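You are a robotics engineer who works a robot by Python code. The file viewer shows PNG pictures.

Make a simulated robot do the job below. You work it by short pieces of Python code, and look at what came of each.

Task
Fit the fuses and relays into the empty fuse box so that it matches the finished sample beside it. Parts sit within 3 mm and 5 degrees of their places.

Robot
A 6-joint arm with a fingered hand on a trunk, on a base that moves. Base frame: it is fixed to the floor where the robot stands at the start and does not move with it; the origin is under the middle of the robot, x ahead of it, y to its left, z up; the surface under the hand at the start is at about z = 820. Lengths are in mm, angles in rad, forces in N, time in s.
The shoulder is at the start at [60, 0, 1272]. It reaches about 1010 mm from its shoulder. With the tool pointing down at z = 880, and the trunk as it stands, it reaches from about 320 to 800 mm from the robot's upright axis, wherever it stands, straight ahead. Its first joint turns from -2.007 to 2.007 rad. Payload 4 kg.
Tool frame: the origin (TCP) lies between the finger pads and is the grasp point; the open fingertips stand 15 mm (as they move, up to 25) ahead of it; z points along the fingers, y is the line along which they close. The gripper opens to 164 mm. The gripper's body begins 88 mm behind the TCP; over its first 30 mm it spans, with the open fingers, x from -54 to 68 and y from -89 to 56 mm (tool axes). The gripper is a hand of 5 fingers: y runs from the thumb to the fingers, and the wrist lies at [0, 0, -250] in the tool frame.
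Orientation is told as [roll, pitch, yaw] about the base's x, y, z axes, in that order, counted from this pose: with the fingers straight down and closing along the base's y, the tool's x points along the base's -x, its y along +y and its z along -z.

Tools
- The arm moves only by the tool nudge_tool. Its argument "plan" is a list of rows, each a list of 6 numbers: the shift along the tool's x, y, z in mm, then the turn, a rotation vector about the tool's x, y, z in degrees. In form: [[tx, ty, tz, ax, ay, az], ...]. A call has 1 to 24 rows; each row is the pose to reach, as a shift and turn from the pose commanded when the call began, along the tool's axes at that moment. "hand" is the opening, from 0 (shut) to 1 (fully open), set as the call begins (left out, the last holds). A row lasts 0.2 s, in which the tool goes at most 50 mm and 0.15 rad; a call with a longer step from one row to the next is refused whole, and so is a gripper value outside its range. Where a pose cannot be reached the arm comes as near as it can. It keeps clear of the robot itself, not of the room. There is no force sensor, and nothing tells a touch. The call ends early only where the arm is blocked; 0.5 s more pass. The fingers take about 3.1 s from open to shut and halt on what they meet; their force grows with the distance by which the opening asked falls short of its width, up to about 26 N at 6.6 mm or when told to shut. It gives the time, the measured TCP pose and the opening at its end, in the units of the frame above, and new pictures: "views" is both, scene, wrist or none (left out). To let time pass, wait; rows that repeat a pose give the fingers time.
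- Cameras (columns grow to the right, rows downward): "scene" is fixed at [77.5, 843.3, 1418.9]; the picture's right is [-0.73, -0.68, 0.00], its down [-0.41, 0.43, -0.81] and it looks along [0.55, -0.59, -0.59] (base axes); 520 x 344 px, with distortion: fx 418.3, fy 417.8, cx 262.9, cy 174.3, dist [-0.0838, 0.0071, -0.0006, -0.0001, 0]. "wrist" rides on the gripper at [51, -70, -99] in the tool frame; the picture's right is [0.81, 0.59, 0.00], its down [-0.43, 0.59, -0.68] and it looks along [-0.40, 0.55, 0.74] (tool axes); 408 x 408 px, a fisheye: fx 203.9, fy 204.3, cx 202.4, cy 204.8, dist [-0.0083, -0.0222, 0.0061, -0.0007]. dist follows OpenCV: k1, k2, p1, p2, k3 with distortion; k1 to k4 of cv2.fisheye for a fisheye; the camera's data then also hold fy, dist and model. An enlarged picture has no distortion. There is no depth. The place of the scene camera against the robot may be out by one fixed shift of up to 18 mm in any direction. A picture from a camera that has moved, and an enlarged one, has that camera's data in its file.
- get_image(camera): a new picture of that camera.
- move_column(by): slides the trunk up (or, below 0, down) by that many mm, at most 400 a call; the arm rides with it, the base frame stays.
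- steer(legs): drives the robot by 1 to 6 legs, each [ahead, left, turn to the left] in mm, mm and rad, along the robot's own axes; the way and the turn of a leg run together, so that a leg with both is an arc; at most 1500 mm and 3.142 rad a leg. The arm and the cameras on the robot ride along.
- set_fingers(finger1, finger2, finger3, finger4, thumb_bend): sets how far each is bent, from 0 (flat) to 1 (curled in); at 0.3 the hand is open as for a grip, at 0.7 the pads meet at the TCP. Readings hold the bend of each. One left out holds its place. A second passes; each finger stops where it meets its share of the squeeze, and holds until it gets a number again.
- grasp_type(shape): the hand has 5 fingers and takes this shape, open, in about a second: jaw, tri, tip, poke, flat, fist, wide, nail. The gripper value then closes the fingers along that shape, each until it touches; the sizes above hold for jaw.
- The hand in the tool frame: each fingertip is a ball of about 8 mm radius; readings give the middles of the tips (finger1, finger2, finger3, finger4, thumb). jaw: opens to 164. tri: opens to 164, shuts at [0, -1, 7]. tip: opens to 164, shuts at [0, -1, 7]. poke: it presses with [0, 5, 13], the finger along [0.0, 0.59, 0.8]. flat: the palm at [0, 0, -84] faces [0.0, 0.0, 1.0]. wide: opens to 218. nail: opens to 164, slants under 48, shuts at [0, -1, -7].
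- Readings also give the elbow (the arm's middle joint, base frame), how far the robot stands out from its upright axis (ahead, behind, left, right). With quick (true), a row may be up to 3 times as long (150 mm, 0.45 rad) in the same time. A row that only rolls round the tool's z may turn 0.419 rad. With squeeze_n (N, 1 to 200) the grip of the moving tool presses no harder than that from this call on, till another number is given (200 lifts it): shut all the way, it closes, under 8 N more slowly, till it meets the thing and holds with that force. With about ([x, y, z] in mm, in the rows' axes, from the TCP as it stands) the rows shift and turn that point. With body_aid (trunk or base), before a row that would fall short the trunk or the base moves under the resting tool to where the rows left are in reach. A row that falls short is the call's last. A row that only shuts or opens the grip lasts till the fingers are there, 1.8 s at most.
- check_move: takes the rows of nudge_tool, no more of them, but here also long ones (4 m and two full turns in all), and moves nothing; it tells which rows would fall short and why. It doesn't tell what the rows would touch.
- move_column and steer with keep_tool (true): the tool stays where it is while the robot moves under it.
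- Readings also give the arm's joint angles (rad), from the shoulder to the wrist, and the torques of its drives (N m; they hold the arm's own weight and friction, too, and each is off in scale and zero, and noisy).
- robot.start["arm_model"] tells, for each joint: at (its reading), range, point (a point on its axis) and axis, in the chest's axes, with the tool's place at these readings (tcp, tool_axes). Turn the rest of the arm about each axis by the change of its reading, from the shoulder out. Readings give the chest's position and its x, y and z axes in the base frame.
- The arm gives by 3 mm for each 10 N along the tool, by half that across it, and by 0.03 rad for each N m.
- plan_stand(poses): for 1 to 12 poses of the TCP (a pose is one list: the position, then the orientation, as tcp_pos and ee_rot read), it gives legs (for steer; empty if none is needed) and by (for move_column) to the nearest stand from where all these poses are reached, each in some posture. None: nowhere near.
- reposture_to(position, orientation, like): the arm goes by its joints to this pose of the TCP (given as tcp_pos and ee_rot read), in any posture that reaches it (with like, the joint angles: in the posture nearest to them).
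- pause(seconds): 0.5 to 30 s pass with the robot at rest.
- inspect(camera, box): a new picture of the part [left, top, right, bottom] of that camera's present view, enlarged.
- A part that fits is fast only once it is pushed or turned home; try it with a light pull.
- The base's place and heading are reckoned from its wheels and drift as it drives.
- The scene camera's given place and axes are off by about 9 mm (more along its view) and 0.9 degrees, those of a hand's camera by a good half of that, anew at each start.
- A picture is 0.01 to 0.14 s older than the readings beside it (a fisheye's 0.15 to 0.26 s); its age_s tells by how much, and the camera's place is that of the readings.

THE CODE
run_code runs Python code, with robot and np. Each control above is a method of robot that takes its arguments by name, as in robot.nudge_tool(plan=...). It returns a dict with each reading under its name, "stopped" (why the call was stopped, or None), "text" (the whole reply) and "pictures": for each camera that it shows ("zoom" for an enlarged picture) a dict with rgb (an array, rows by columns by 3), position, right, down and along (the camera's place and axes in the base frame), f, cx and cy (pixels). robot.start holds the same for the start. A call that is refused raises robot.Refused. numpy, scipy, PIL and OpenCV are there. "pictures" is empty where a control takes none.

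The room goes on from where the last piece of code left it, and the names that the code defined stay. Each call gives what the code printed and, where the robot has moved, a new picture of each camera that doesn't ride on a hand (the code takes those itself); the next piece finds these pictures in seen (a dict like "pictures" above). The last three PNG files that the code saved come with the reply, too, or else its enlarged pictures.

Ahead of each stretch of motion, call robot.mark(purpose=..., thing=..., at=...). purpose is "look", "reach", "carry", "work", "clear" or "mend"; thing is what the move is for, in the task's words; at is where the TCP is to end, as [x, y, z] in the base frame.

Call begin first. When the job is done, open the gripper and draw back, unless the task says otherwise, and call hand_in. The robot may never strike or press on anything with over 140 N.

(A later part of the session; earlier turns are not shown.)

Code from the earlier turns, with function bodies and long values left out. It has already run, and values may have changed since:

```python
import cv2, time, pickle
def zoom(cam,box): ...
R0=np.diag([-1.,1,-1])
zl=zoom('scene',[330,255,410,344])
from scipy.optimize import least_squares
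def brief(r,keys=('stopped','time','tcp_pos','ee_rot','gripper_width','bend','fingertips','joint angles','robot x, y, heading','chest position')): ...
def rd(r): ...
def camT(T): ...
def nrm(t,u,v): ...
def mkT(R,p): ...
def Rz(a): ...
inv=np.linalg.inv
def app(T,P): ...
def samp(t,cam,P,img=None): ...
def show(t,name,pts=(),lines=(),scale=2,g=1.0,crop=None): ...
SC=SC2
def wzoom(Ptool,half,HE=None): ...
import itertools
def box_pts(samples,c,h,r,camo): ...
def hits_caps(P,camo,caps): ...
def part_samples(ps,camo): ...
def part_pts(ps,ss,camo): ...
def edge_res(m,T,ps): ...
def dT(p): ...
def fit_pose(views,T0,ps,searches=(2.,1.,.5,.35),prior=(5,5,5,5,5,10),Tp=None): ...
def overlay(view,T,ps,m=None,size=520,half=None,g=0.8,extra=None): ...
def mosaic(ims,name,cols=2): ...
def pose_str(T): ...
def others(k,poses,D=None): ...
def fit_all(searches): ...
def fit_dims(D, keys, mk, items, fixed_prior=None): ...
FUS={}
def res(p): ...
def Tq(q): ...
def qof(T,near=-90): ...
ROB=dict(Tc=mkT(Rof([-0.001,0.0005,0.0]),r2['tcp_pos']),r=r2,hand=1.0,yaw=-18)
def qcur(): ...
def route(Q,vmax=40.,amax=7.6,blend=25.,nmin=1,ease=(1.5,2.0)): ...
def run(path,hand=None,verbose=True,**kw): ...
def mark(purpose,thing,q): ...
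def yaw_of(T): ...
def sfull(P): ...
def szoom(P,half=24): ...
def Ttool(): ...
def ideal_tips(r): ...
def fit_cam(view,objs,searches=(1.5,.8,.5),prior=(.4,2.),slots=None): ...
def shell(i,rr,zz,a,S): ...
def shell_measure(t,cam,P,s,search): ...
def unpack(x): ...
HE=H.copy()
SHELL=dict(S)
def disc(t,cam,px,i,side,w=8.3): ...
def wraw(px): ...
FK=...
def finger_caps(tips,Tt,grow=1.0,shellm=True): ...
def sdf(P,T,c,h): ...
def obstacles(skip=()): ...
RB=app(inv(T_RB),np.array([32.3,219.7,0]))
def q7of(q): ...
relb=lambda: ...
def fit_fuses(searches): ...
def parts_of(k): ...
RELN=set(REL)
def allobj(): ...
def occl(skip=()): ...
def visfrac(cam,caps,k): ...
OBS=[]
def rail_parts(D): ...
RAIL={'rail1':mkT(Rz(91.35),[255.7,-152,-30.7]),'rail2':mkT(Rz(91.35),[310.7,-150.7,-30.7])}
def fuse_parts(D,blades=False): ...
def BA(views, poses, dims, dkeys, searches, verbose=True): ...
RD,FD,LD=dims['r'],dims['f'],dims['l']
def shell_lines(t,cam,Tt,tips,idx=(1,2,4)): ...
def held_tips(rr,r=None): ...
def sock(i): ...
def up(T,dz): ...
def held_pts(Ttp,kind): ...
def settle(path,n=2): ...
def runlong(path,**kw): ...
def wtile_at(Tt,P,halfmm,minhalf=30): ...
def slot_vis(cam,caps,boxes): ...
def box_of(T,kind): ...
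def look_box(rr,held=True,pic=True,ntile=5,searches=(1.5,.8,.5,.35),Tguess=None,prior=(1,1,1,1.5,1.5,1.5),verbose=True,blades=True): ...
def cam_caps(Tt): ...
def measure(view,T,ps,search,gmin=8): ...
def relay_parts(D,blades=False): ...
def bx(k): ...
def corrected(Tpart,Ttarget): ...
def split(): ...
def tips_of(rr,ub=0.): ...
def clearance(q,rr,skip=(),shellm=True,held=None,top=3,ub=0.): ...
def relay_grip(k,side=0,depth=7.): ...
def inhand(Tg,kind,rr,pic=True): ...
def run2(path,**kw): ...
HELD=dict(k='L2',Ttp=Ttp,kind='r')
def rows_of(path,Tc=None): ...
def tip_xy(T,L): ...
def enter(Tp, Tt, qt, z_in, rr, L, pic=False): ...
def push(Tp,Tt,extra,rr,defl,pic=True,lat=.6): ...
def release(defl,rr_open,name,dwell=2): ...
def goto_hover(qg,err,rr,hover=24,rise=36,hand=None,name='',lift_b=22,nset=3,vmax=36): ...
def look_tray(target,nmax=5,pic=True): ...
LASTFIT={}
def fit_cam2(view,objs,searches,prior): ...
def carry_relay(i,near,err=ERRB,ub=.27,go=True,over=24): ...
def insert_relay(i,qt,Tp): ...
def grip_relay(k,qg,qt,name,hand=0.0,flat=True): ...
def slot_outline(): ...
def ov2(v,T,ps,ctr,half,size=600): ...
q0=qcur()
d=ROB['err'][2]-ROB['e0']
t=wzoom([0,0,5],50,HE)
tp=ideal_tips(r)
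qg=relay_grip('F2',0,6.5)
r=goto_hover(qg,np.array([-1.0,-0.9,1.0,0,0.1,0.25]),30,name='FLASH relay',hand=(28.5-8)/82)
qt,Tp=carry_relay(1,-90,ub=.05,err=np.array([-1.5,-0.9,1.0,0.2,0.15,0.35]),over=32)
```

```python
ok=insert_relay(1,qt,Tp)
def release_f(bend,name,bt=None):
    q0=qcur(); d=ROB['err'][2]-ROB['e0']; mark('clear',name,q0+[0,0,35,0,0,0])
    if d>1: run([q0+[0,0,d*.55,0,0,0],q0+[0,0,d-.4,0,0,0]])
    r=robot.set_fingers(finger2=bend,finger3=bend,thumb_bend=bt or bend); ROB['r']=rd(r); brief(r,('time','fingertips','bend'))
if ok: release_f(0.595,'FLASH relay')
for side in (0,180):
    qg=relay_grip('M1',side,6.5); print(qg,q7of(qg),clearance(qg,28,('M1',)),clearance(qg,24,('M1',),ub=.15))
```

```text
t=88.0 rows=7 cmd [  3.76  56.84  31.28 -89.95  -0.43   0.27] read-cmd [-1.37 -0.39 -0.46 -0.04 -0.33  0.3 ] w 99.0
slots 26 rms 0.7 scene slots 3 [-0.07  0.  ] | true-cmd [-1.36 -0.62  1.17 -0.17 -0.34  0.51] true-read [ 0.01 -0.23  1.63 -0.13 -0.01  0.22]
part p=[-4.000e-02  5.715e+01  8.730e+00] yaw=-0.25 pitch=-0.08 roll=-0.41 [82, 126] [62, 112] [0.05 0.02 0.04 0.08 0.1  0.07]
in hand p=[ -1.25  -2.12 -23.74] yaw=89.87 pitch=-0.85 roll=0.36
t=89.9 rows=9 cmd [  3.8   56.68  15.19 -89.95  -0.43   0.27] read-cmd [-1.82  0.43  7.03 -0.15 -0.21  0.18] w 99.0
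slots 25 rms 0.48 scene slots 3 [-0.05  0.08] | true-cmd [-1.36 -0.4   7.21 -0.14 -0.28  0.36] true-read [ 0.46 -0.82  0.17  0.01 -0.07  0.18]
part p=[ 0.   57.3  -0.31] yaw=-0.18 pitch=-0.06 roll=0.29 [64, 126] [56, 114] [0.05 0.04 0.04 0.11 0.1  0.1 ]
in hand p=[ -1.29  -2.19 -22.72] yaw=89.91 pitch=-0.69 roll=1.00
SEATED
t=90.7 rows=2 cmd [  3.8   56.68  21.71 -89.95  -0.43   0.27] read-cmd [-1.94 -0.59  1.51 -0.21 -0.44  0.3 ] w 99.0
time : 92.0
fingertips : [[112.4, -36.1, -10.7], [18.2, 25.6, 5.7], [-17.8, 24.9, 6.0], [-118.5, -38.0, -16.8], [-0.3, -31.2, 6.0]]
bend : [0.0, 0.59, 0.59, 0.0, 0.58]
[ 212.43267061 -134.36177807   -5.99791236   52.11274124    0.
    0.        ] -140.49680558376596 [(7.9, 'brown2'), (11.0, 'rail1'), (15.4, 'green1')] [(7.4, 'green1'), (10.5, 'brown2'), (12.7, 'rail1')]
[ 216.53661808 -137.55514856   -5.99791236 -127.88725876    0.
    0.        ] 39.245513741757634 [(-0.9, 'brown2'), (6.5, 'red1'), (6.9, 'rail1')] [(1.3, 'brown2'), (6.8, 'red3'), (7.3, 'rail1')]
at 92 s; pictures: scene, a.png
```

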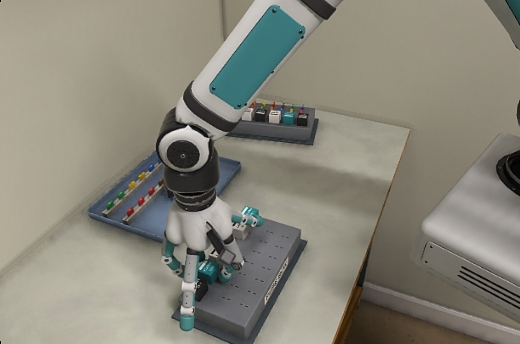

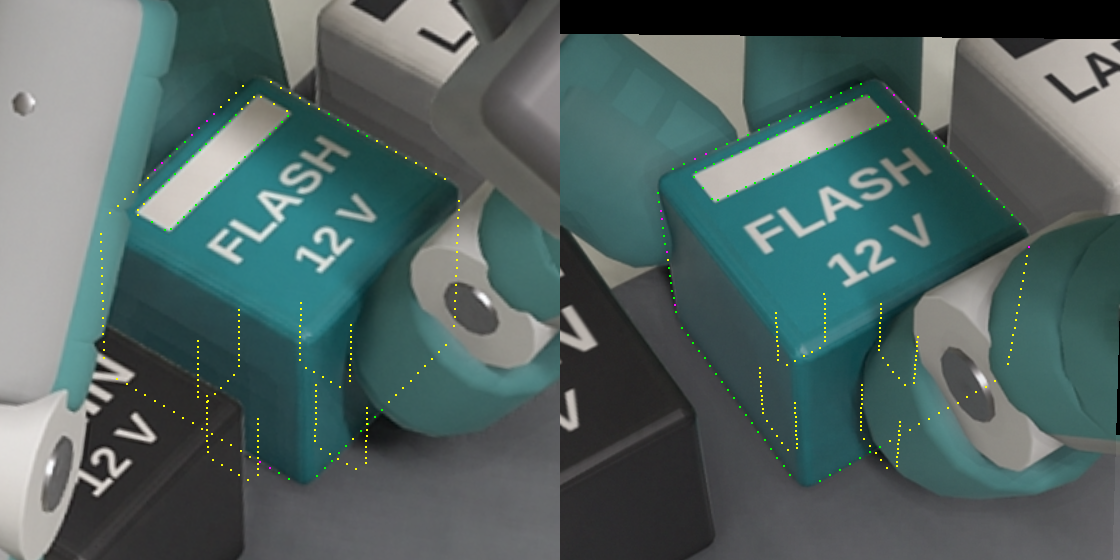

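```python
qg=relay_grip('M1',0,6.5); err=np.array([-0.9,-0.9,0.8,0,-0.15,0.25])
q0=qcur(); qh=qg+[0,0,24,0,0,0]-err
path=settle(route([q0,q0+[0,0,33,0,0,0],np.r_[qh[:2],qh[2]+14,qh[3:]]-[0,0,0,4,0,0],qh],vmax=36,amax=8.4,blend=[8,10],ease=(2,2)),3); print(len(path),sorted([clearance(q,31,top=1)[0] for q in path][1:])[:3])
mark('reach','MAIN relay',qg); r=run2(path,hand=(28.5-8)/82)
qt,T2=look_tray('M1')
assert OBS[-1]['same']
grip_relay('M1',qg,qt,'MAIN relay')
carry_relay(3,-90,ub=.05,go=False,err=np.array([-1.4,-0.9,0.6,0.1,-0.1,0.45]),over=32)
```

```text
23 [(9.3, 'L2'), (10.7, 'L2'), (12.4, 'L2')]
t=96.7 rows=23 cmd [ 2.1333e+02 -1.3346e+02  1.7200e+01  5.2110e+01  1.5000e-01 -2.5000e-01] read-cmd [-2.57 -0.03  0.96  0.05 -0.15  0.16] w 39.8
used ['orange2', 'brown1', 'brown2', 'blue3', 'yellow1'] same 0.92 ['58/65', '58/71', '61/83', '78/85', '88/89', '120/122', '108/118', '86/86']
true-cmd [-1.26  0.23  0.5   0.05 -0.45 -0.07] true-read [ 1.31  0.27 -0.46  0.   -0.3  -0.23]
M1 moved [-0.   -0.02  0.02] p=[ 214.48 -135.97  -31.48] yaw=142.21 pitch=0.07 roll=0.16 [95, 121] [70, 117]
t=97.8 rows=4 cmd [ 2.1369e+02 -1.3460e+02 -6.5000e+00  5.2060e+01  4.5000e-01  7.0000e-02] read-cmd [-1.34  0.8   0.97  0.1  -0.1   0.01] w 39.8
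t=98.9 rows=1 cmd [ 2.1369e+02 -1.3460e+02 -6.5000e+00  5.2060e+01  4.5000e-01  7.0000e-02] read-cmd [-1.43  0.51  0.57  0.1  -0.1   0.01] w 28.1
gripper_width : 28.1
fingertips : [[108.3, -34.6, -6.9], [10.7, 17.1, 4.7], [-10.8, 17.2, 5.9], [-109.5, -36.4, -6.4], [0.0, -20.7, 6.4]]
bend : [0.1, 0.64, 0.64, 0.08, 0.63]
time : 99.9
gripper_width : 99.4
fingertips : [[112.5, -36.6, -10.1], [10.7, 17.1, 4.7], [-10.8, 17.2, 5.9], [-111.6, -35.6, -9.9], [0.0, -20.7, 6.4]]
bend : [0.0, 0.65, 0.64, 0.03, 0.63]
in hand p=[  0.07  -2.31 -24.72] yaw=89.56 pitch=-0.11 roll=0.24 [116] [106] [0.07 0.03 0.07 0.08 0.12 0.08]
25 [(12.1, 'table'), (35.2, 'brown2'), (53.0, 'red1'), (59.3, 'table'), (60.6, 'table'), (58.1, 'rimA'), (53.1, 'rimA'), (40.1, 'F1'), (34.4, 'F1'), (35.6, 'F1'), (36.8, 'L1'), (38.8, 'L1'), (44.3, 'L1'), (32.9, 'L1'), (23.4, 'L1'), (14.4, 'L1'), (10.1, 'L1'), (12.1, 'L1'), (15.4, 'L1'), (8.1, 'L2'), (2.8, 'box'), (2.8, 'box'), (2.8, 'box'), (2.8, 'box'), (2.8, 'box')] seated [(2.7, 'L2'), (3.3, 'L1'), (6.4, 'box')]
at 100 s; pictures: scene, a.png
```

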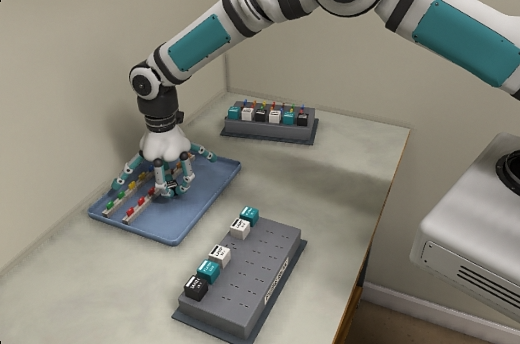

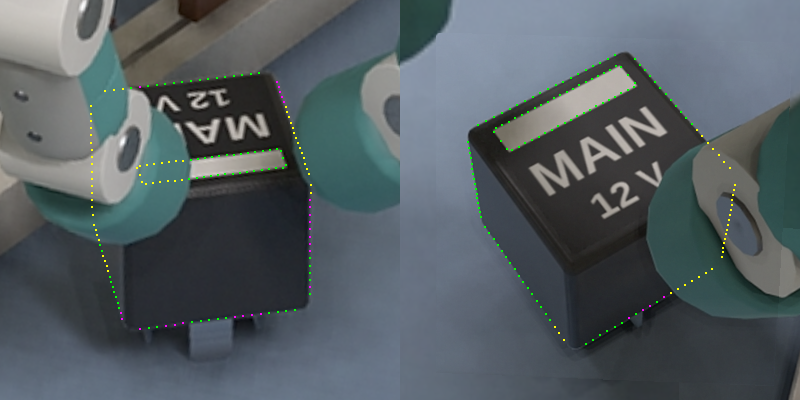

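```python
def run2(path,**kw):
    path=np.array(path)
    while len(path)>24 and np.allclose(path[-1],path[-5]): path=path[:-1]
    if len(path)<=24: return run(path,**kw)
    k=len(path)-24; run(path[:max(k,4)],**kw); return run(path[max(k,4):])
qt,Tp=carry_relay(3,-90,ub=.05,err=np.array([-1.4,-0.9,0.6,0.1,-0.1,0.45]),over=32); T=split()
assert np.linalg.norm(T[:3,3]-Tp[:3,3])<.8 and Tp[2,3]>11.5
ok=insert_relay(3,qt,Tp)
if ok: release_f(0.6,'MAIN relay')
```

```text
25 [(12.1, 'table'), (35.2, 'brown2'), (53.0, 'red1'), (59.3, 'table'), (60.6, 'table'), (58.1, 'rimA'), (53.1, 'rimA'), (40.1, 'F1'), (34.4, 'F1'), (35.6, 'F1'), (36.8, 'L1'), (38.8, 'L1'), (44.3, 'L1'), (32.9, 'L1'), (23.4, 'L1'), (14.4, 'L1'), (10.1, 'L1'), (12.1, 'L1'), (15.4, 'L1'), (8.1, 'L2'), (2.8, 'box'), (2.8, 'box'), (2.8, 'box'), (2.8, 'box'), (2.8, 'box')] seated [(2.7, 'L2'), (3.3, 'L1'), (6.4, 'box')]
t=104.8 rows=24 cmd [  3.76 -17.9   37.91 -89.66  -0.14  -0.34] read-cmd [-0.91 -0.43  0.52  0.3  -0.27  0.28] w 99.8
gripper_width : 99.8
fingertips : [[112.5, -36.6, -10.1], [10.7, 17.1, 4.7], [-10.8, 17.2, 5.9], [-111.8, -35.5, -10.0], [0.0, -20.7, 6.4]]
bend : [0.0, 0.65, 0.64, 0.01, 0.63]
slots 21 rms 0.35 scene slots 3 [0.03 0.07] | true-cmd [-0.34 -0.28  0.5   0.33 -0.26  0.5 ] true-read [ 0.57  0.15 -0.02  0.03  0.01  0.22]
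part p=[  1.28 -18.48  13.7 ] yaw=0.25 pitch=-0.41 roll=-0.11 [85, 123] [68, 111] [0.04 0.02 0.04 0.07 0.09 0.07]
in hand p=[  0.1   -2.07 -24.72] yaw=89.58 pitch=-0.57 roll=0.29
wrist only p=[  1.38 -18.51  13.59] yaw=0.25 pitch=-0.46 roll=-0.09 [122] [112] scene resid [-0.08  0.11]
t=106.3 rows=7 cmd [ 2.650e+00 -1.848e+01  3.149e+01 -8.991e+01 -3.000e-02  7.000e-02] read-cmd [-1.04 -0.4   1.24  0.1  -0.03  0.04] w 99.8
slots 20 rms 0.36 scene slots 4 [0.04 0.06] | true-cmd [-0.7  -0.72  1.61  0.11  0.08  0.34] true-read [ 0.34 -0.31  0.37  0.02  0.11  0.3 ]
part p=[  0.06 -19.2    8.42] yaw=-0.26 pitch=-0.90 roll=0.51 [69, 122] [59, 110] [0.04 0.02 0.04 0.08 0.09 0.07]
in hand p=[ 2.000e-02 -1.720e+00 -2.469e+01] yaw=89.54 pitch=-1.31 roll=0.46
t=108.0 rows=8 cmd [ 2.760e+00 -1.828e+01  1.593e+01 -8.991e+01 -3.000e-02  7.000e-02] read-cmd [-2.25 -0.46  6.7   0.1  -0.03 -0.07] w 99.8
slots 18 rms 0.24 scene slots 5 [0.04 0.05] | true-cmd [-0.56 -0.62  7.01  0.11  0.1   0.24] true-read [ 1.69 -0.16  0.31  0.02  0.13  0.31]
part p=[  0.19 -19.    -0.65] yaw=0.04 pitch=0.07 roll=0.14 [56, 122] [48, 110] [0.05 0.02 0.04 0.07 0.1  0.07]
in hand p=[  0.13  -1.88 -23.61] yaw=89.84 pitch=-0.23 roll=0.07
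SEATED
t=108.6 rows=2 cmd [ 2.760e+00 -1.828e+01  2.204e+01 -8.991e+01 -3.000e-02  7.000e-02] read-cmd [-1.91  0.9   1.39  0.1  -0.03  0.1 ] w 99.8
time : 109.7
fingertips : [[112.5, -36.6, -10.1], [15.8, 23.7, 5.9], [-15.7, 23.5, 5.4], [-110.5, -35.2, -9.1], [0.0, -28.6, 6.2]]
bend : [0.0, 0.6, 0.6, 0.09, 0.59]
at 110 s; pictures: scene, a.png
```

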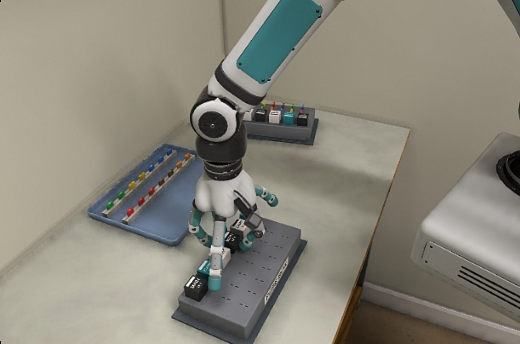

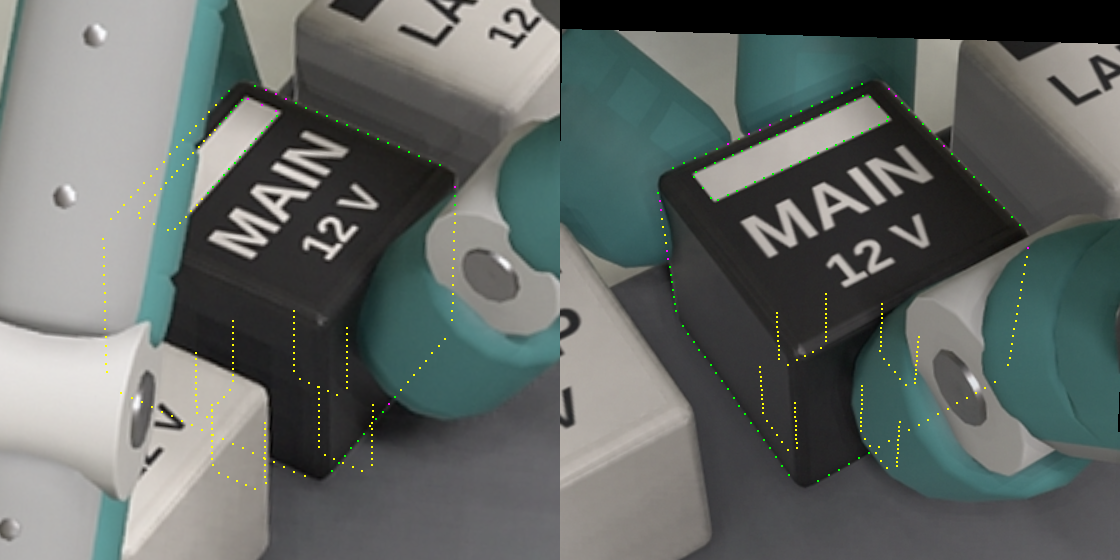

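```python
def fuse_grip(k,h=9.3,tilt=0.,tipz=6.5):
    T=FUS[k]; psi=yaw_of(T)-180; hd=np.degrees(np.arctan2(T[1,3]-RB[1],T[0,3]-RB[0]))
    tv=Rz(yaw_of(T)-90)@np.array([0,-tilt,0.]); q=np.r_[0,0,0,psi,tv[:2]]; Rm=Tq(q)[:3,:3]
    q[:3]=T[:3,3]+[0,0,h]-Rm@np.array([0,-1.1,tipz]); return q
print('shelf x',SC.onz(nrm(zl,230,126),-665),'robot',RB)
for k in ('blue1','blue2','blue3','yellow1','yellow2','green1','green2','orange1','red3'):
    out=[]
    for tilt in (0,2,3,4,5,6,7,8,9):
        q=fuse_grip(k,tilt=tilt)+[1,1,-.5,0,0,-.3]; tx=robot.check_move(plan=rows_of([q+[-40,0,50,0,0,0],q+[0,0,17,0,0,0],q]))['text'].split('\n')[0]
        out.append((tilt,'ok' if tx.startswith('every') else tx[tx.find('('):][:90]))
        if tx.startswith('every'): break
    print(k,out[-2:])
```

```text
shelf x [-191.3892141  -585.30125026 -665.        ] robot [-518.76148456 -154.98940718 -866.70149189]
blue1 [(4, '(row 2: joint 5 at its end (1 is at the shoulder); short by 3.0 mm and 0.0 rad; the last p'), (5, 'ok')]
blue2 [(3, '(row 2: joint 5 at its end (1 is at the shoulder); short by 3.0 mm and 0.0 rad; the last p'), (4, 'ok')]
blue3 [(2, '(row 2: joint 5 at its end (1 is at the shoulder); short by 5.0 mm and 0.0 rad; no clear p'), (3, 'ok')]
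yellow1 [(2, '(row 2: joint 5 at its end (1 is at the shoulder); short by 4.0 mm and 0.0 rad; the last p'), (3, 'ok')]
yellow2 [(2, '(row 2: joint 5 at its end (1 is at the shoulder); short by 4.0 mm and 0.0 rad; no clear p'), (3, 'ok')]
green1 [(3, '(row 3: the arm is stretched; short by 10.0 mm and 0.0 rad; the last pose is in reach with'), (4, 'ok')]
green2 [(4, '(row 3: the arm is stretched; short by 17.0 mm and 0.0 rad; the last pose is in reach with'), (5, 'ok')]
orange1 [(0, 'ok')]
red3 [(0, 'ok')]
at 110 s; pictures: scene
```

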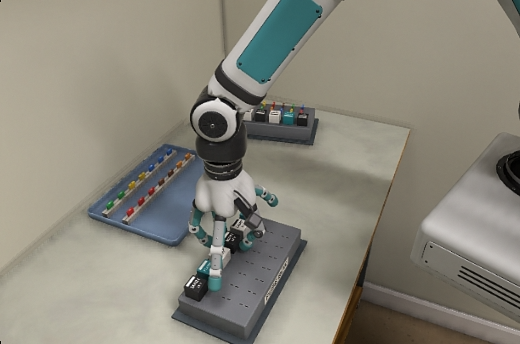

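```python
qg=fuse_grip('red1'); print(np.round(qg,2),clearance(qg,16.5,('red1',)),clearance(qg,11.3,('red1',),ub=.3))
err=np.array([-0.8,-0.6,0.6,0,-0.15,0.3]); q0=qcur(); qh=qg+[0,0,18,0,0,0]-err
mark('clear','MAIN relay',q0+[0,0,30,0,0,0])
run(route([q0,q0+[4,-2,30,0,0,0]],vmax=16,ease=(1.5,.5)))
q0=qcur(); path=settle(route([q0,np.r_[qh[:2]-[25,-10],q0[2]+4,qh[3:]],qh+[0,0,8,0,0,0],qh],vmax=36,blend=[40,6],ease=(1,2.5)),3); print(len(path),sorted([clearance(q,20,top=1,ub=.1)[0] for q in path])[:3])
mark('reach','red 10 A fuse',qg); r=run(path,hand=(16.5-8)/82); brief(r,('gripper_width','fingertips','bend'))
qt,T2=look_tray('red1')
t=wzoom([0,0,5],45,HE); tp=ideal_tips(r); show(t,'b.png',lines=shell_lines(t,camT(HE),np.eye(4),tp),g=.8); thov=t
ts=szoom(app(Tq(qt),[0,0,5]),22); show(ts,'c.png',lines=shell_lines(ts,SC,Tq(qt),tp),g=.8)
```

```text
[ 256.39 -114.33  -14.83  -88.57    0.      0.  ] [(2.7, 'rail1'), (10.6, 'table'), (12.0, 'brown2')] [(-0.5, 'rail1'), (10.4, 'table'), (12.0, 'brown2')]
t=110.7 rows=3 cmd [ 6.760e+00 -2.028e+01  5.204e+01 -8.991e+01 -3.000e-02  7.000e-02] read-cmd [-0.52 -0.21  1.29  0.1  -0.03  0.1 ] w 98.8
13 [(11.0, 'M1'), (12.5, 'red1'), (12.5, 'red1')]
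t=113.3 rows=13 cmd [ 2.5719e+02 -1.1373e+02  2.5700e+00 -8.8570e+01  1.5000e-01 -3.0000e-01] read-cmd [-0.92 -0.36 -2.2  -0.22 -0.1   0.07] w 15.9
gripper_width : 15.9
fingertips : [[109.1, -36.9, -7.4], [9.8, 13.2, 5.1], [-8.5, 13.2, 7.0], [-111.4, -37.5, -9.5], [0.5, -17.0, 6.7]]
bend : [0.05, 0.66, 0.66, 0.0, 0.66]
used ['red2', 'red3', 'green1', 'blue3', 'green2'] same 0.92 ['70/74', '81/87', '70/75', '84/91', '49/50', '40/45', '79/79', '89/89']
true-cmd [-1.07 -0.52 -0.42 -0.15 -0.04  0.32] true-read [-0.15 -0.16  1.78  0.07  0.05  0.25]
red1 moved [ 0.06 -0.04  0.02] p=[ 255.35 -114.4   -30.61] yaw=91.52 pitch=0.40 roll=-0.59 [66, 43] [59, 39]
at 113 s; pictures: scene, a.png, b.png, c.png
```

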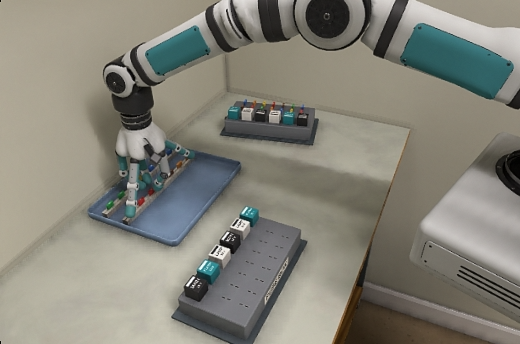

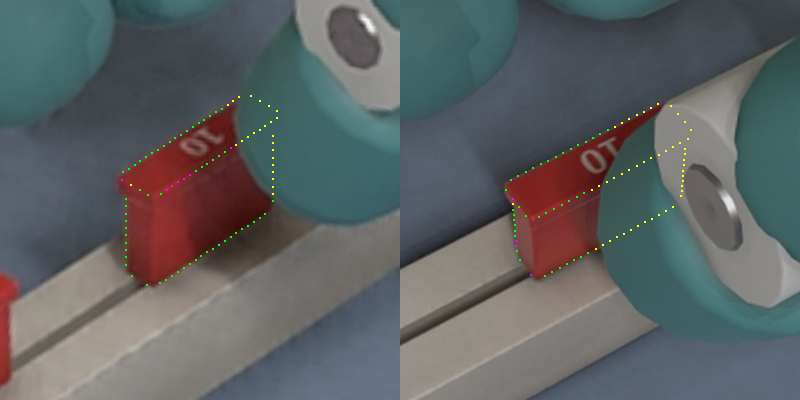

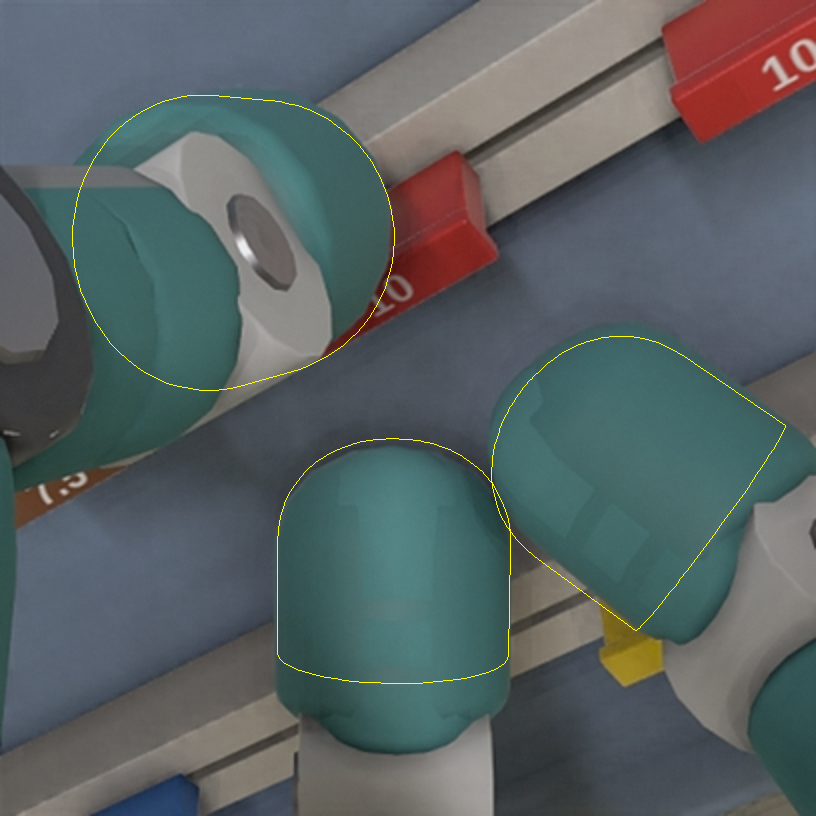

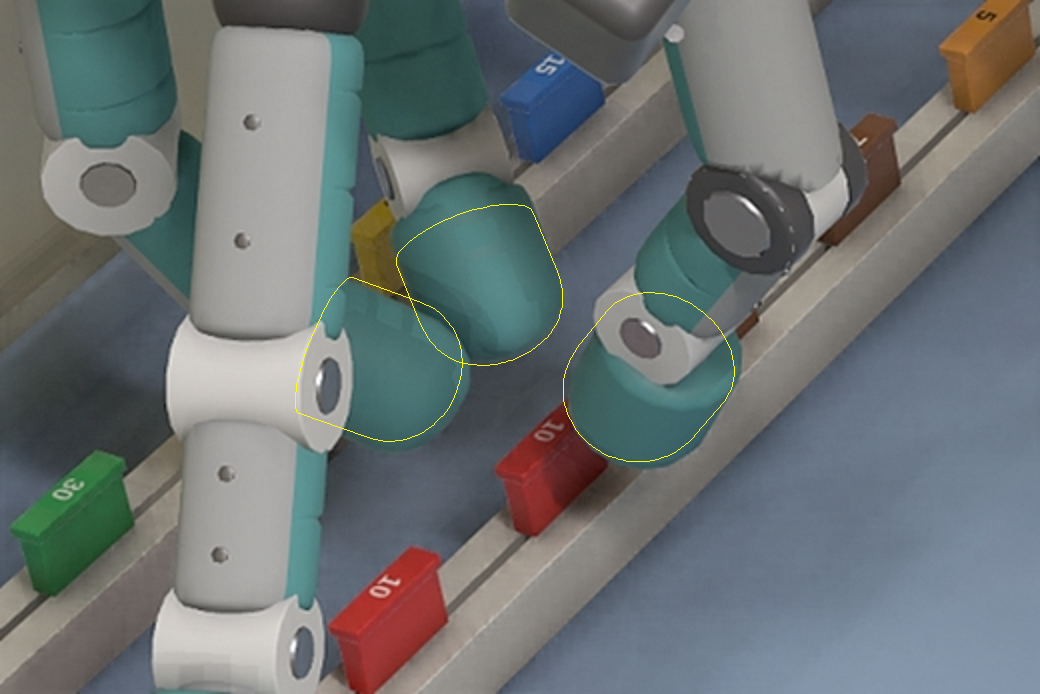

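```python
def fit_tips(views,tips0,a0=None):
    # views: list of (tile, cam in tool frame); fits r,z,angle of finger2,3,thumb
    x0=np.array([[np.hypot(*tips0[i,:2]),tips0[i,2],np.interp(np.hypot(*tips0[i,:2]),FK['t' if i==4 else 'f']['r'],FK['t' if i==4 else 'f']['a'])] for i in(1,2,4)]); out=[]
    for j,i in enumerate((1,2,4)):
        x=x0[j].copy()
        for s in(2,1,.6):
            P,ss=shell(i,*x,SHELL); MS=[shell_measure(t,c,P,ss,s) for t,c in views]
            def f(y):
                P,_=shell(i,*y,SHELL); o=[(y-x0[j])/[2,1.5,6]]
                for (t,c),m in zip(views,MS):
                    if not m: continue
                    a,b,fr,nn,nm,di=map(np.array,zip(*m)); n=c.n(P[a])*(1-fr[:,None])+c.n(P[b])*fr[:,None]; o.append(((n-nm)*nn).sum(1)*di/0.4)
                return np.concatenate(o)
            x=least_squares(f,x,loss='soft_l1').x
        out.append(np.round(x,1).tolist()+[[len(m) for m in MS]])
    return out
print(fit_tips([(thov,camT(HE)),(ts,camT(inv(Tq(qt))@SC.T()))],tp))
qg=fuse_grip('red1',9.5); qc=qg-(qt-qcur()); mark('reach','red 10 A fuse',qg)
run(route([qcur(),qc],vmax=9,ease=(1,2)))
r=run([qc],hand=0.0); brief(r,('gripper_width','fingertips','bend'))
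r=robot.set_fingers(finger1=0,finger4=0); ROB['r']=rd(r); brief(r,('time','gripper_width','fingertips','bend'))
Ttp=inhand(inv(Tq(qg))@FUS['red1'],'f',11.3)
t=wzoom([0,0,8],36,HE); ts=szoom(app(Tq(qg),[0,0,5]),22); show(t,'b.png',g=.8); show(ts,'c.png',g=.8)
print(fit_tips([(t,camT(HE)),(ts,camT(inv(Tq(qg))@SC.T()))],held_tips(11.5)))
```

```text
[[16.2, 7.3, 49.3, [43, 31]], [16.1, 6.7, 54.2, [42, 34]], [17.4, 7.9, 33.8, [31, 42]]]
t=114.4 rows=4 cmd [ 2.5746e+02 -1.1381e+02 -1.4210e+01 -8.8420e+01  4.0000e-02 -3.2000e-01] read-cmd [-1.31 -0.66 -0.53  0.1  -0.05  0.14] w 15.9
t=115.5 rows=1 cmd [ 2.5746e+02 -1.1381e+02 -1.4210e+01 -8.8420e+01  4.0000e-02 -3.2000e-01] read-cmd [-1.4  -0.63 -0.83  0.1  -0.05  0.14] w 1.9
gripper_width : 1.9
fingertips : [[108.2, -35.3, -6.0], [4.5, 6.8, 6.3], [-6.0, 7.8, 6.9], [-108.6, -35.7, -7.9], [1.2, -7.1, 6.2]]
bend : [0.09, 0.7, 0.69, 0.08, 0.71]
time : 116.5
gripper_width : 101.5
fingertips : [[111.6, -35.8, -11.1], [4.5, 6.8, 6.3], [-6.1, 7.0, 6.5], [-110.9, -35.6, -10.3], [0.7, -5.9, 5.9]]
bend : [0.01, 0.7, 0.7, 0.02, 0.71]
in hand p=[  2.77  -0.77 -15.34] yaw=179.23 pitch=8.65 roll=7.91 [24] [15] [0.47 1.52 1.08 1.14 0.35 0.63]
[[9.6, 6.7, 47.0, [22, 24]], [9.2, 4.0, 55.2, [6, 5]], [7.6, 6.7, 14.1, [29, 36]]]
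at 117 s; pictures: scene, a.png, b.png, c.png
```

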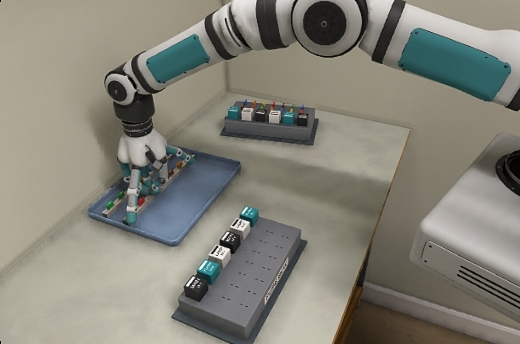

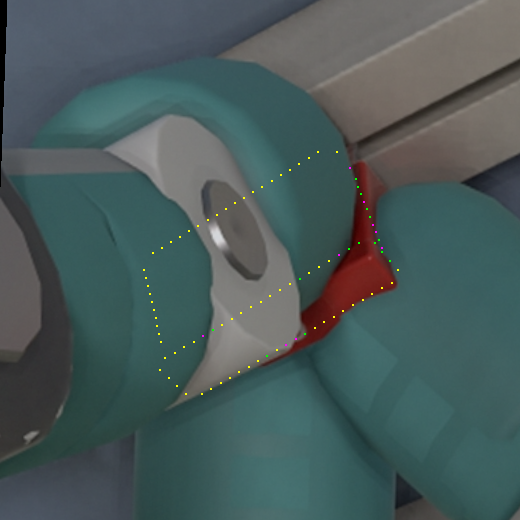

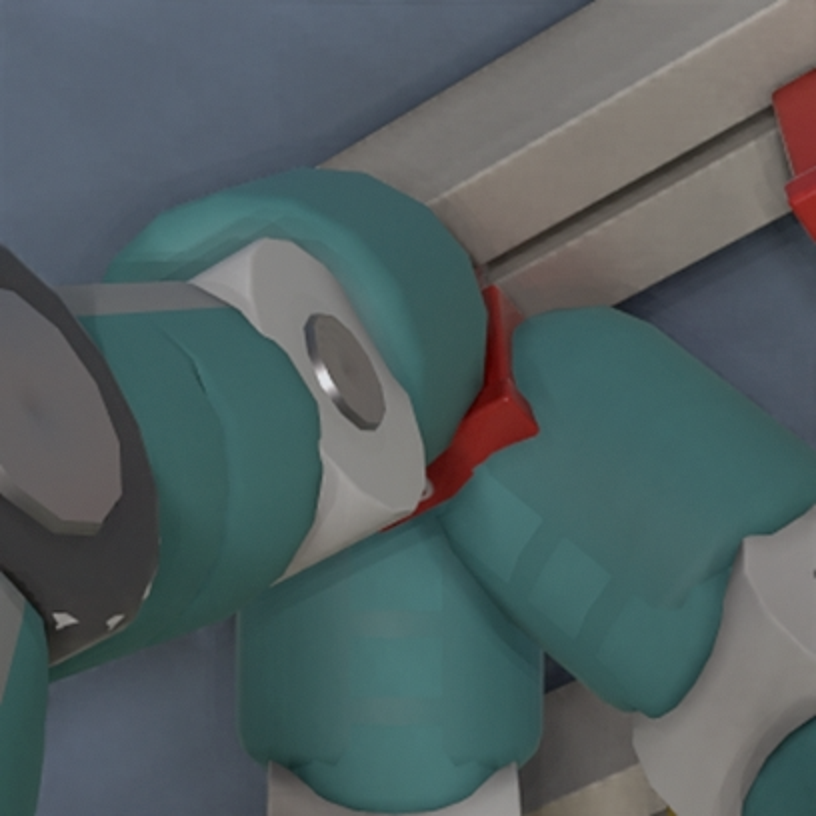

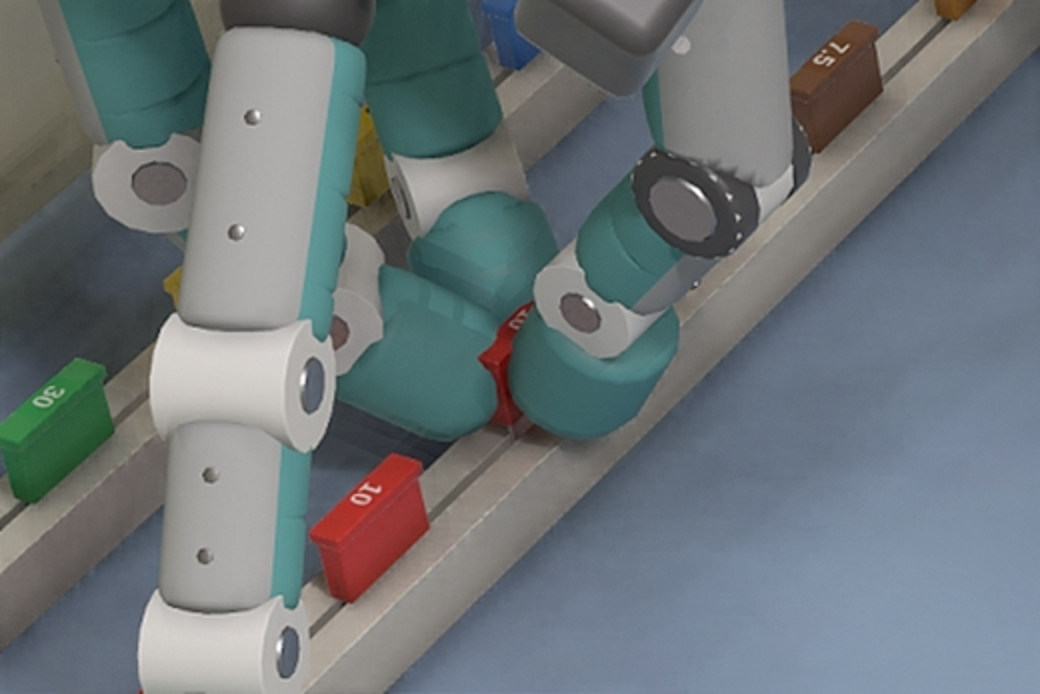

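```python
HELD.clear(); HELD.update(k='red1',Ttp=up(np.eye(4),-1)@inv(Tq(qg))@FUS['red1'],kind='f',name='red 10 A fuse'); FUS0=dict(FUS); del FUS['red1']
q0=qcur(); mark('carry',HELD['name'],[-48,84,16,0,0,0])
r=run(settle(route([q0,q0+[0,0,16,0,0,0]],vmax=8,ease=(2,2)),3)); brief(r,('gripper_width','fingertips','bend'))
def cam_tray(nmax=5,Tt=None,rr=9):
    r=ROB['r']; Tt=Tq(qcur()+ROB['err']) if Tt is None else Tt; cam=camT(Tt@HE); tips=held_tips(rr,r); caps=finger_caps(tips,Tt)
    sc=sorted([(-(lambda f,d:f*(1.5 if k in RELN else 1)/d if f>0.45 and d<300 else 0)(*visfrac(cam,caps,k)),k) for k in allobj()])
    use=[k for s,k in sc if s<0][:nmax]; tiles=[]
    for k in use:
        T=allobj()[k]; c=app(T,[0,0,12 if k in RELN else 6]); D=np.linalg.norm(c-cam.o)
        tiles.append(wzoom(app(inv(Tt),c),max(30,204*(25 if k in RELN else 14)/D),HE))
    tiles.append(zoom('wrist',[120,90,320,290]))
    objs=[(allobj()[k],parts_of(k)) for k in use]+[(RAIL[k],rail_parts(LD)) for k in RAIL]
    c2=fit_cam2(dict(cam=cam,tiles=tiles,fmax=1224,caps=caps),objs,searches=(1.4,.8,.5),prior=(.2,1.)); print(use,LASTFIT['s'])
    Tn=c2.T()@inv(HE); ROB['err']=qof(Tn,ROB['yaw'])-qcur(); print('true-cmd',np.round(ROB['err'],2)); return Tn
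Tn=cam_tray(); Tp=Tn@HELD['Ttp']
tW=wzoom([4,0,12],22,HE); tS=szoom(app(Tp,[0,0,4]),14)
vw=dict(cam=camT(Tn@HE),tiles=[tW],fmax=1224); vs=dict(cam=SC,tiles=[tS]); ps=fuse_parts(FD,True)
mosaic([overlay(vs,Tp,ps,size=600,half=15,g=.65,extra='none'),overlay(vw,Tp,ps,size=600,half=15,g=.65,extra='none'),overlay(vs,Tp,ps,size=600,half=15,g=.65),overlay(vw,Tp,ps,size=600,half=15,g=.65)],'a.png')
```

```text
t=118.2 rows=8 cmd [ 2.5746e+02 -1.1381e+02  1.7900e+00 -8.8420e+01  4.0000e-02 -3.2000e-01] read-cmd [-0.74 -1.16 -0.43  0.1  -0.05  0.14] w 101.5
gripper_width : 101.5
fingertips : [[111.6, -35.8, -11.1], [4.5, 6.8, 6.3], [-6.1, 7.0, 6.5], [-110.9, -35.6, -10.3], [0.7, -5.9, 5.9]]
bend : [0.01, 0.7, 0.7, 0.02, 0.71]
['red2', 'red3', 'green1', 'blue3', 'green2'] ['74/74', '86/87', '74/75', '66/73', '64/65', '85/85', '82/83']
true-cmd [-0.86 -0.53  0.34  0.11 -0.06  0.48]
at 118 s; pictures: scene, a.png
```

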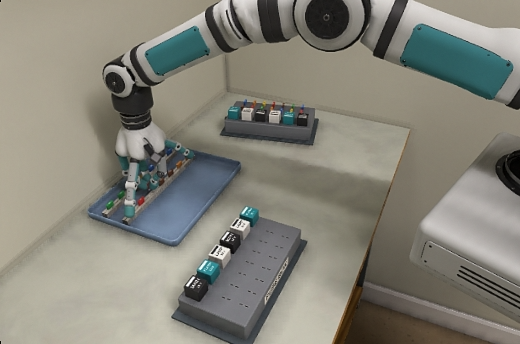

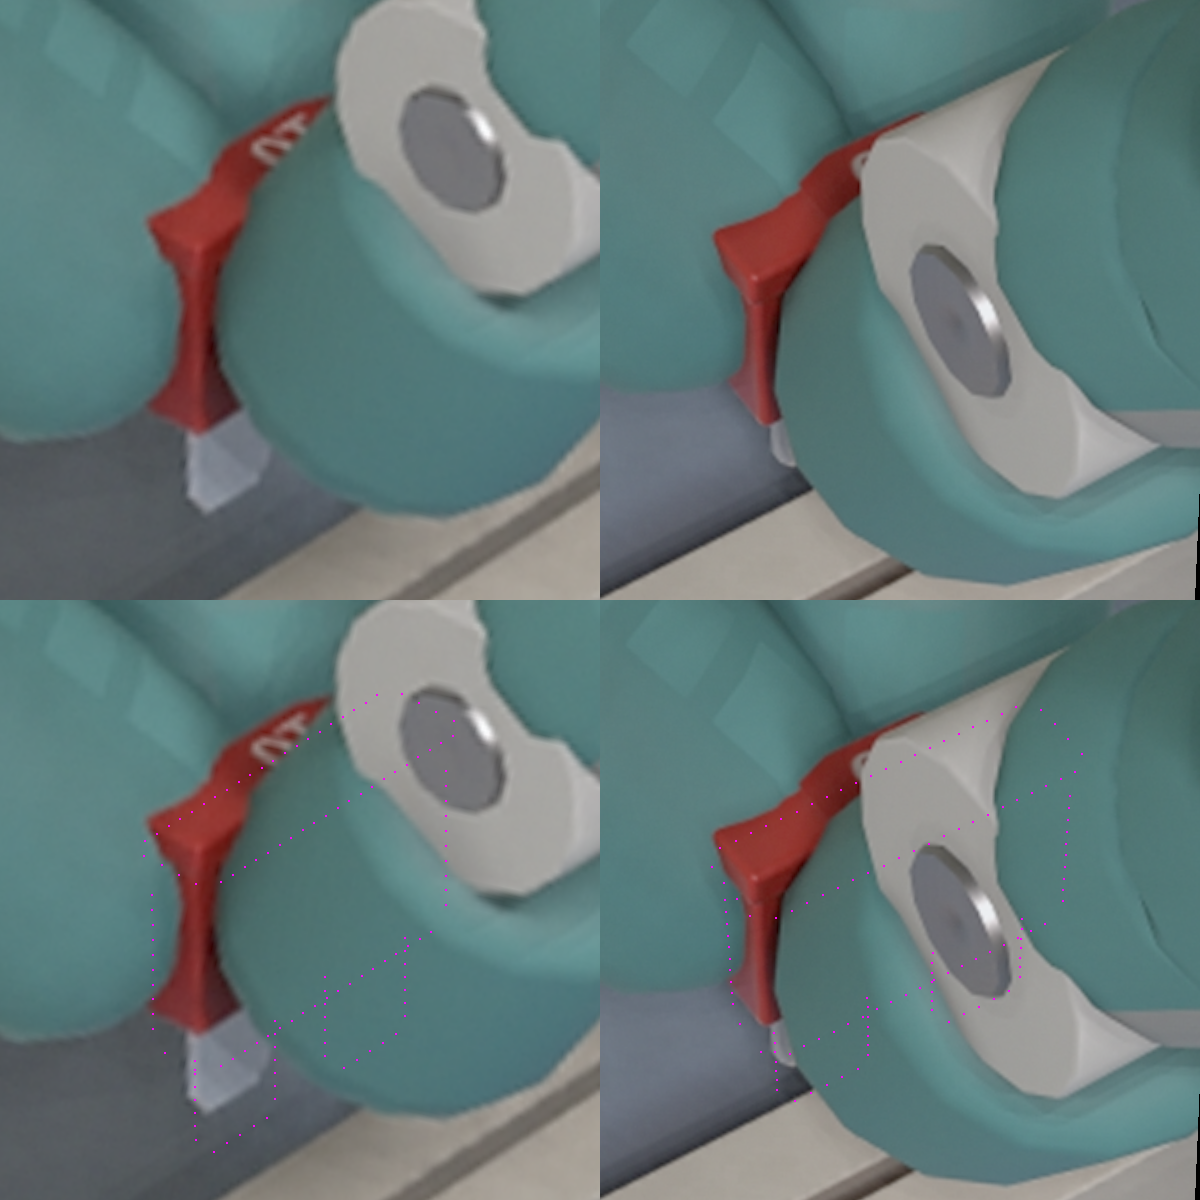

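```python
FD.update(l0=2.15,l1=7.35,bl=6.5,bt=0.32,cw=0.8,chh=1.6)
def fuse_parts(D,blades=False,fine=False):
    hb=D['H']-D['ch']; st_=0.45 if blades else 0.8
    ps=[dict(c=(0,0,hb/2),h=(D['bx'],D['by'],hb/2),r=D['rb'],tag='body',solid=True,step=st_,crease=blades,skip=lambda ax,a,sa,b,sb: ax!=2 and sb>0),
        dict(c=(0,0,hb+D['ch']/2),h=(D['cx'],D['cy'],D['ch']/2),r=D['rc'],tag='cap',solid=True,step=st_,crease=True,skip=lambda ax,a,sa,b,sb: ax==2 or sb<0)]
    if blades:
        for s in(-1,1):
            a,b,L,cw,ch=D['l0'],D['l1'],D['bl'],D['cw'],D['chh']
            V=np.array([(a,0),(a,-L+ch),(a+cw,-L),(b-cw,-L),(b,-L+ch),(b,0)])*[s,1]
            ps.append(dict(poly=V,th=D['bt'],c=(s*(a+b)/2,0,-L/2),h=((b-a)/2,D['bt'],L/2),r=0.,tag='blade',step=0.45,w=0.8))
    return ps
_ps_old,_pp_old=part_samples,part_pts
def part_samples(ps,camo):
    out=[]
    for p in ps:
        if 'poly' in p:
            V=p['poly']; s=[]
            for i in range(len(V)-1):
                L=np.linalg.norm(V[i+1]-V[i]); n=max(1,int((L-.6)/p['step'])+1)
                for fr in (np.linspace(.35/L,1-.35/L,n) if n>1 else [.5]): s.append((i,fr))
            out.append(s)
        else: out+=_ps_old([p],camo)
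    return out
def part_pts(ps,ss,camo):
    Ps,Ts,W,I=[],[],[],[]
    for i,(p,s) in enumerate(zip(ps,ss)):
        if not s: continue
        if 'poly' in p:
            V=np.c_[p['poly'][:,0],np.zeros(len(p['poly'])),p['poly'][:,1]]; S=np.array(s); j=S[:,0].astype(int)
            P=V[j]+S[:,1:]*(V[j+1]-V[j]); t=V[j+1]-V[j]; t/=np.linalg.norm(t,axis=1)[:,None]
            o=np.cross(t,[0,1.,0]); o*=np.sign(((P-np.array(p['c']))*o).sum(1))[:,None]
            nn=np.cross(t,P-camo); nn*=np.sign((nn*o).sum(1))[:,None]; P=P+np.sign(nn[:,1:2])*np.array([0,p['th'],0]); w=np.full(len(P),p.get('w',1.))
        else:
            P,t=box_pts(s,p['c'],p['h'],p['r'],camo); w=np.full(len(P),p.get('w',1.))
            if p['tag']=='body' and p.get('crease'): w=w*np.where(np.array(s,float)[:,6]>0,1,.5)
        Ps.append(P); Ts.append(t); W.append(w); I+=[i]*len(P)
    return np.vstack(Ps),np.vstack(Ts),np.concatenate(W),np.array(I)
FK['f'].update(r=[8,16,28.5,90,119],a=[56,52,46,-10,-37],m=[(50,-34),(53,-36),(57,-39.5),(74.5,-46.5),(82.6,-53.8)]); FK['t'].update(r=[6,17,28.5,90],a=[36,34,31,-8],m=[(50,-36),(55,-38),(61,-40.5),(74.7,-47.4)])
def grip_tips(r=None,rf=8.8,rt=7.2):
    t=tips_of(rf); t[4,:2]=[0,-rt]; t[[1,2,4],2]=6.7
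    if r is not None: t[[0,3]]=ideal_tips(r)[[0,3]]
    return t
def thumb_knuckle(Tt,rt=7.2):
    j=np.array([0,-(rt+12.8),6.7-17.6]); return [(app(Tt,j+[7,0,0]),app(Tt,j-[7,0,0]),8.3)]
COL=dict(red=(170,40,35),blue=(35,85,180),green=(45,150,65),yellow=(205,170,30),orange=(205,120,35),brown=(115,65,40))
def colprob(img,col):
    f=lambda a:(a+8)/(a.sum(-1,keepdims=True)+24); c=f(np.array(COL[col],float)); x=f(img)
    others=[f(np.array(o,float)) for o in ((65,125,120),(120,120,125),(90,105,135),(170,160,150))]
    d=np.linalg.norm(x-c,axis=-1); do=np.min([np.linalg.norm(x-o,axis=-1) for o in others],0)
    return 1/(1+np.exp(np.clip((d-do*1.2)/0.015,-30,30)))
def raygrid(cam,ctr,half,n):
    z=ctr-cam.o; D=np.linalg.norm(z); z=z/D; x=np.cross(z,[0,0,1.]); x/=np.linalg.norm(x); y=np.cross(z,x); a=np.linspace(-half,half,n)
    P=ctr+a[None,:,None]*x+a[:,None,None]*y; d=P-cam.o; return P,d/np.linalg.norm(d,axis=2,keepdims=True)
def caps_depth(o,d,caps):
    dep=np.full(d.shape[:-1],np.inf)
    for A,B,r_ in caps:
        for s in np.linspace(0,1,max(2,int(np.linalg.norm(B-A)/2.5)+1)):
            q=A+s*(B-A)-o; b=d@q; h=b*b-q@q+r_*r_; dep=np.where((h>0)&(b>0),np.minimum(dep,b-np.sqrt(np.maximum(h,0))),dep)
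    return dep
def box_depth(o,d,T,c,h):
    oo=app(inv(T),o); dd=d@T[:3,:3]; t1=(np.array(c)-h-oo)/dd; t2=(np.array(c)+h-oo)/dd; lo=np.minimum(t1,t2).max(-1); hi=np.maximum(t1,t2).min(-1); return np.where(hi>lo,lo,np.inf)
def coarse_fuse(views,T0,col,rng=(2.5,1.5,3.),step=.5):
    pre=[]; ps=fuse_parts(FD)
    for v in views:
        P,d=raygrid(v['cam'],app(T0,[0,0,6]),15,75); img=np.full(P.shape,np.nan,np.float32)
        for t in sorted(v['tiles'],key=lambda t:t['f']):
            s=samp(t,v['cam'],P); ok=np.isfinite(s).all(2); img[ok]=s[ok]
        pr=np.nan_to_num(colprob(img,col)); dep=caps_depth(v['cam'].o,d,[(A,B,r_-.4) for A,B,r_ in v['caps']])
        for Tb,c,h in v.get('boxes',()):
            if np.linalg.norm(Tb[:3,3]-T0[:3,3])<70:
                db=box_depth(v['cam'].o,d,Tb,c,np.array(h)+.5); dep=np.minimum(dep,db)
                if h[1]<5: pr=np.where(np.isfinite(db),0,pr)
        pre.append((v['cam'].o,d,pr,dep))
    def score(T):
        s=0
        for o,d,pr,dep in pre:
            df=np.minimum(*[box_depth(o,d,T,p['c'],np.array(p['h'])) for p in ps]); ins=np.isfinite(df); vis=ins&(df<dep)
            s+=(pr*~ins).sum()*2+((1-pr)*vis).sum()+.2*(pr*(ins&~vis)).sum()
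        return s
    best=np.zeros(3); mk=lambda p:T0@mkT(np.eye(3),p)
    for stp,rg in ((1.,rng),(.35,(.75,.75,.75))):
        c=[best+np.array(p) for p in itertools.product(*[np.arange(-int(g/stp),int(g/stp)+1)*stp for g in rg])]
        best=min(c,key=lambda p:score(mk(p))+1.5*np.sum((p/np.array(rng))**2)*4)
    return mk(best)
caps=finger_caps(grip_tips(ROB['r']),Tn,.35)+thumb_knuckle(Tn); vw['caps']=vs['caps']=caps
t0=time.time(); Tc0=coarse_fuse([vs,vw],Tp,'red'); print(time.time()-t0,np.round(Tc0[:3,3]-Tp[:3,3],2))
ps=fuse_parts(FD,True); T2,inf=fit_pose([vs,vw],Tc0,ps,searches=(.8,.5,.35,.3),prior=(1,1,1,2.5,2.5,1.5)); print(pose_str(T2),inf['n'],inf['inl'],inf['sd']); print('in hand',pose_str(mkT(R0,[0,0,0])@inv(Tn)@T2))
mosaic([overlay(vs,T2,ps,inf['ms'][0],size=640,half=14,g=.65),overlay(vw,T2,ps,inf['ms'][1],size=640,half=14,g=.65)],'a.png')
```

```text
0.8736157417297363 [ 1.73 -0.95  0.65]
p=[ 256.33 -114.49  -10.97] yaw=93.75 pitch=-0.39 roll=0.40 [61, 49] [56, 42] [0.06 0.1  0.13 0.23 0.22 0.31]
in hand p=[  0.14  -0.23 -13.1 ] yaw=-177.94 pitch=-0.40 roll=0.24
at 118 s; pictures: a.png
```

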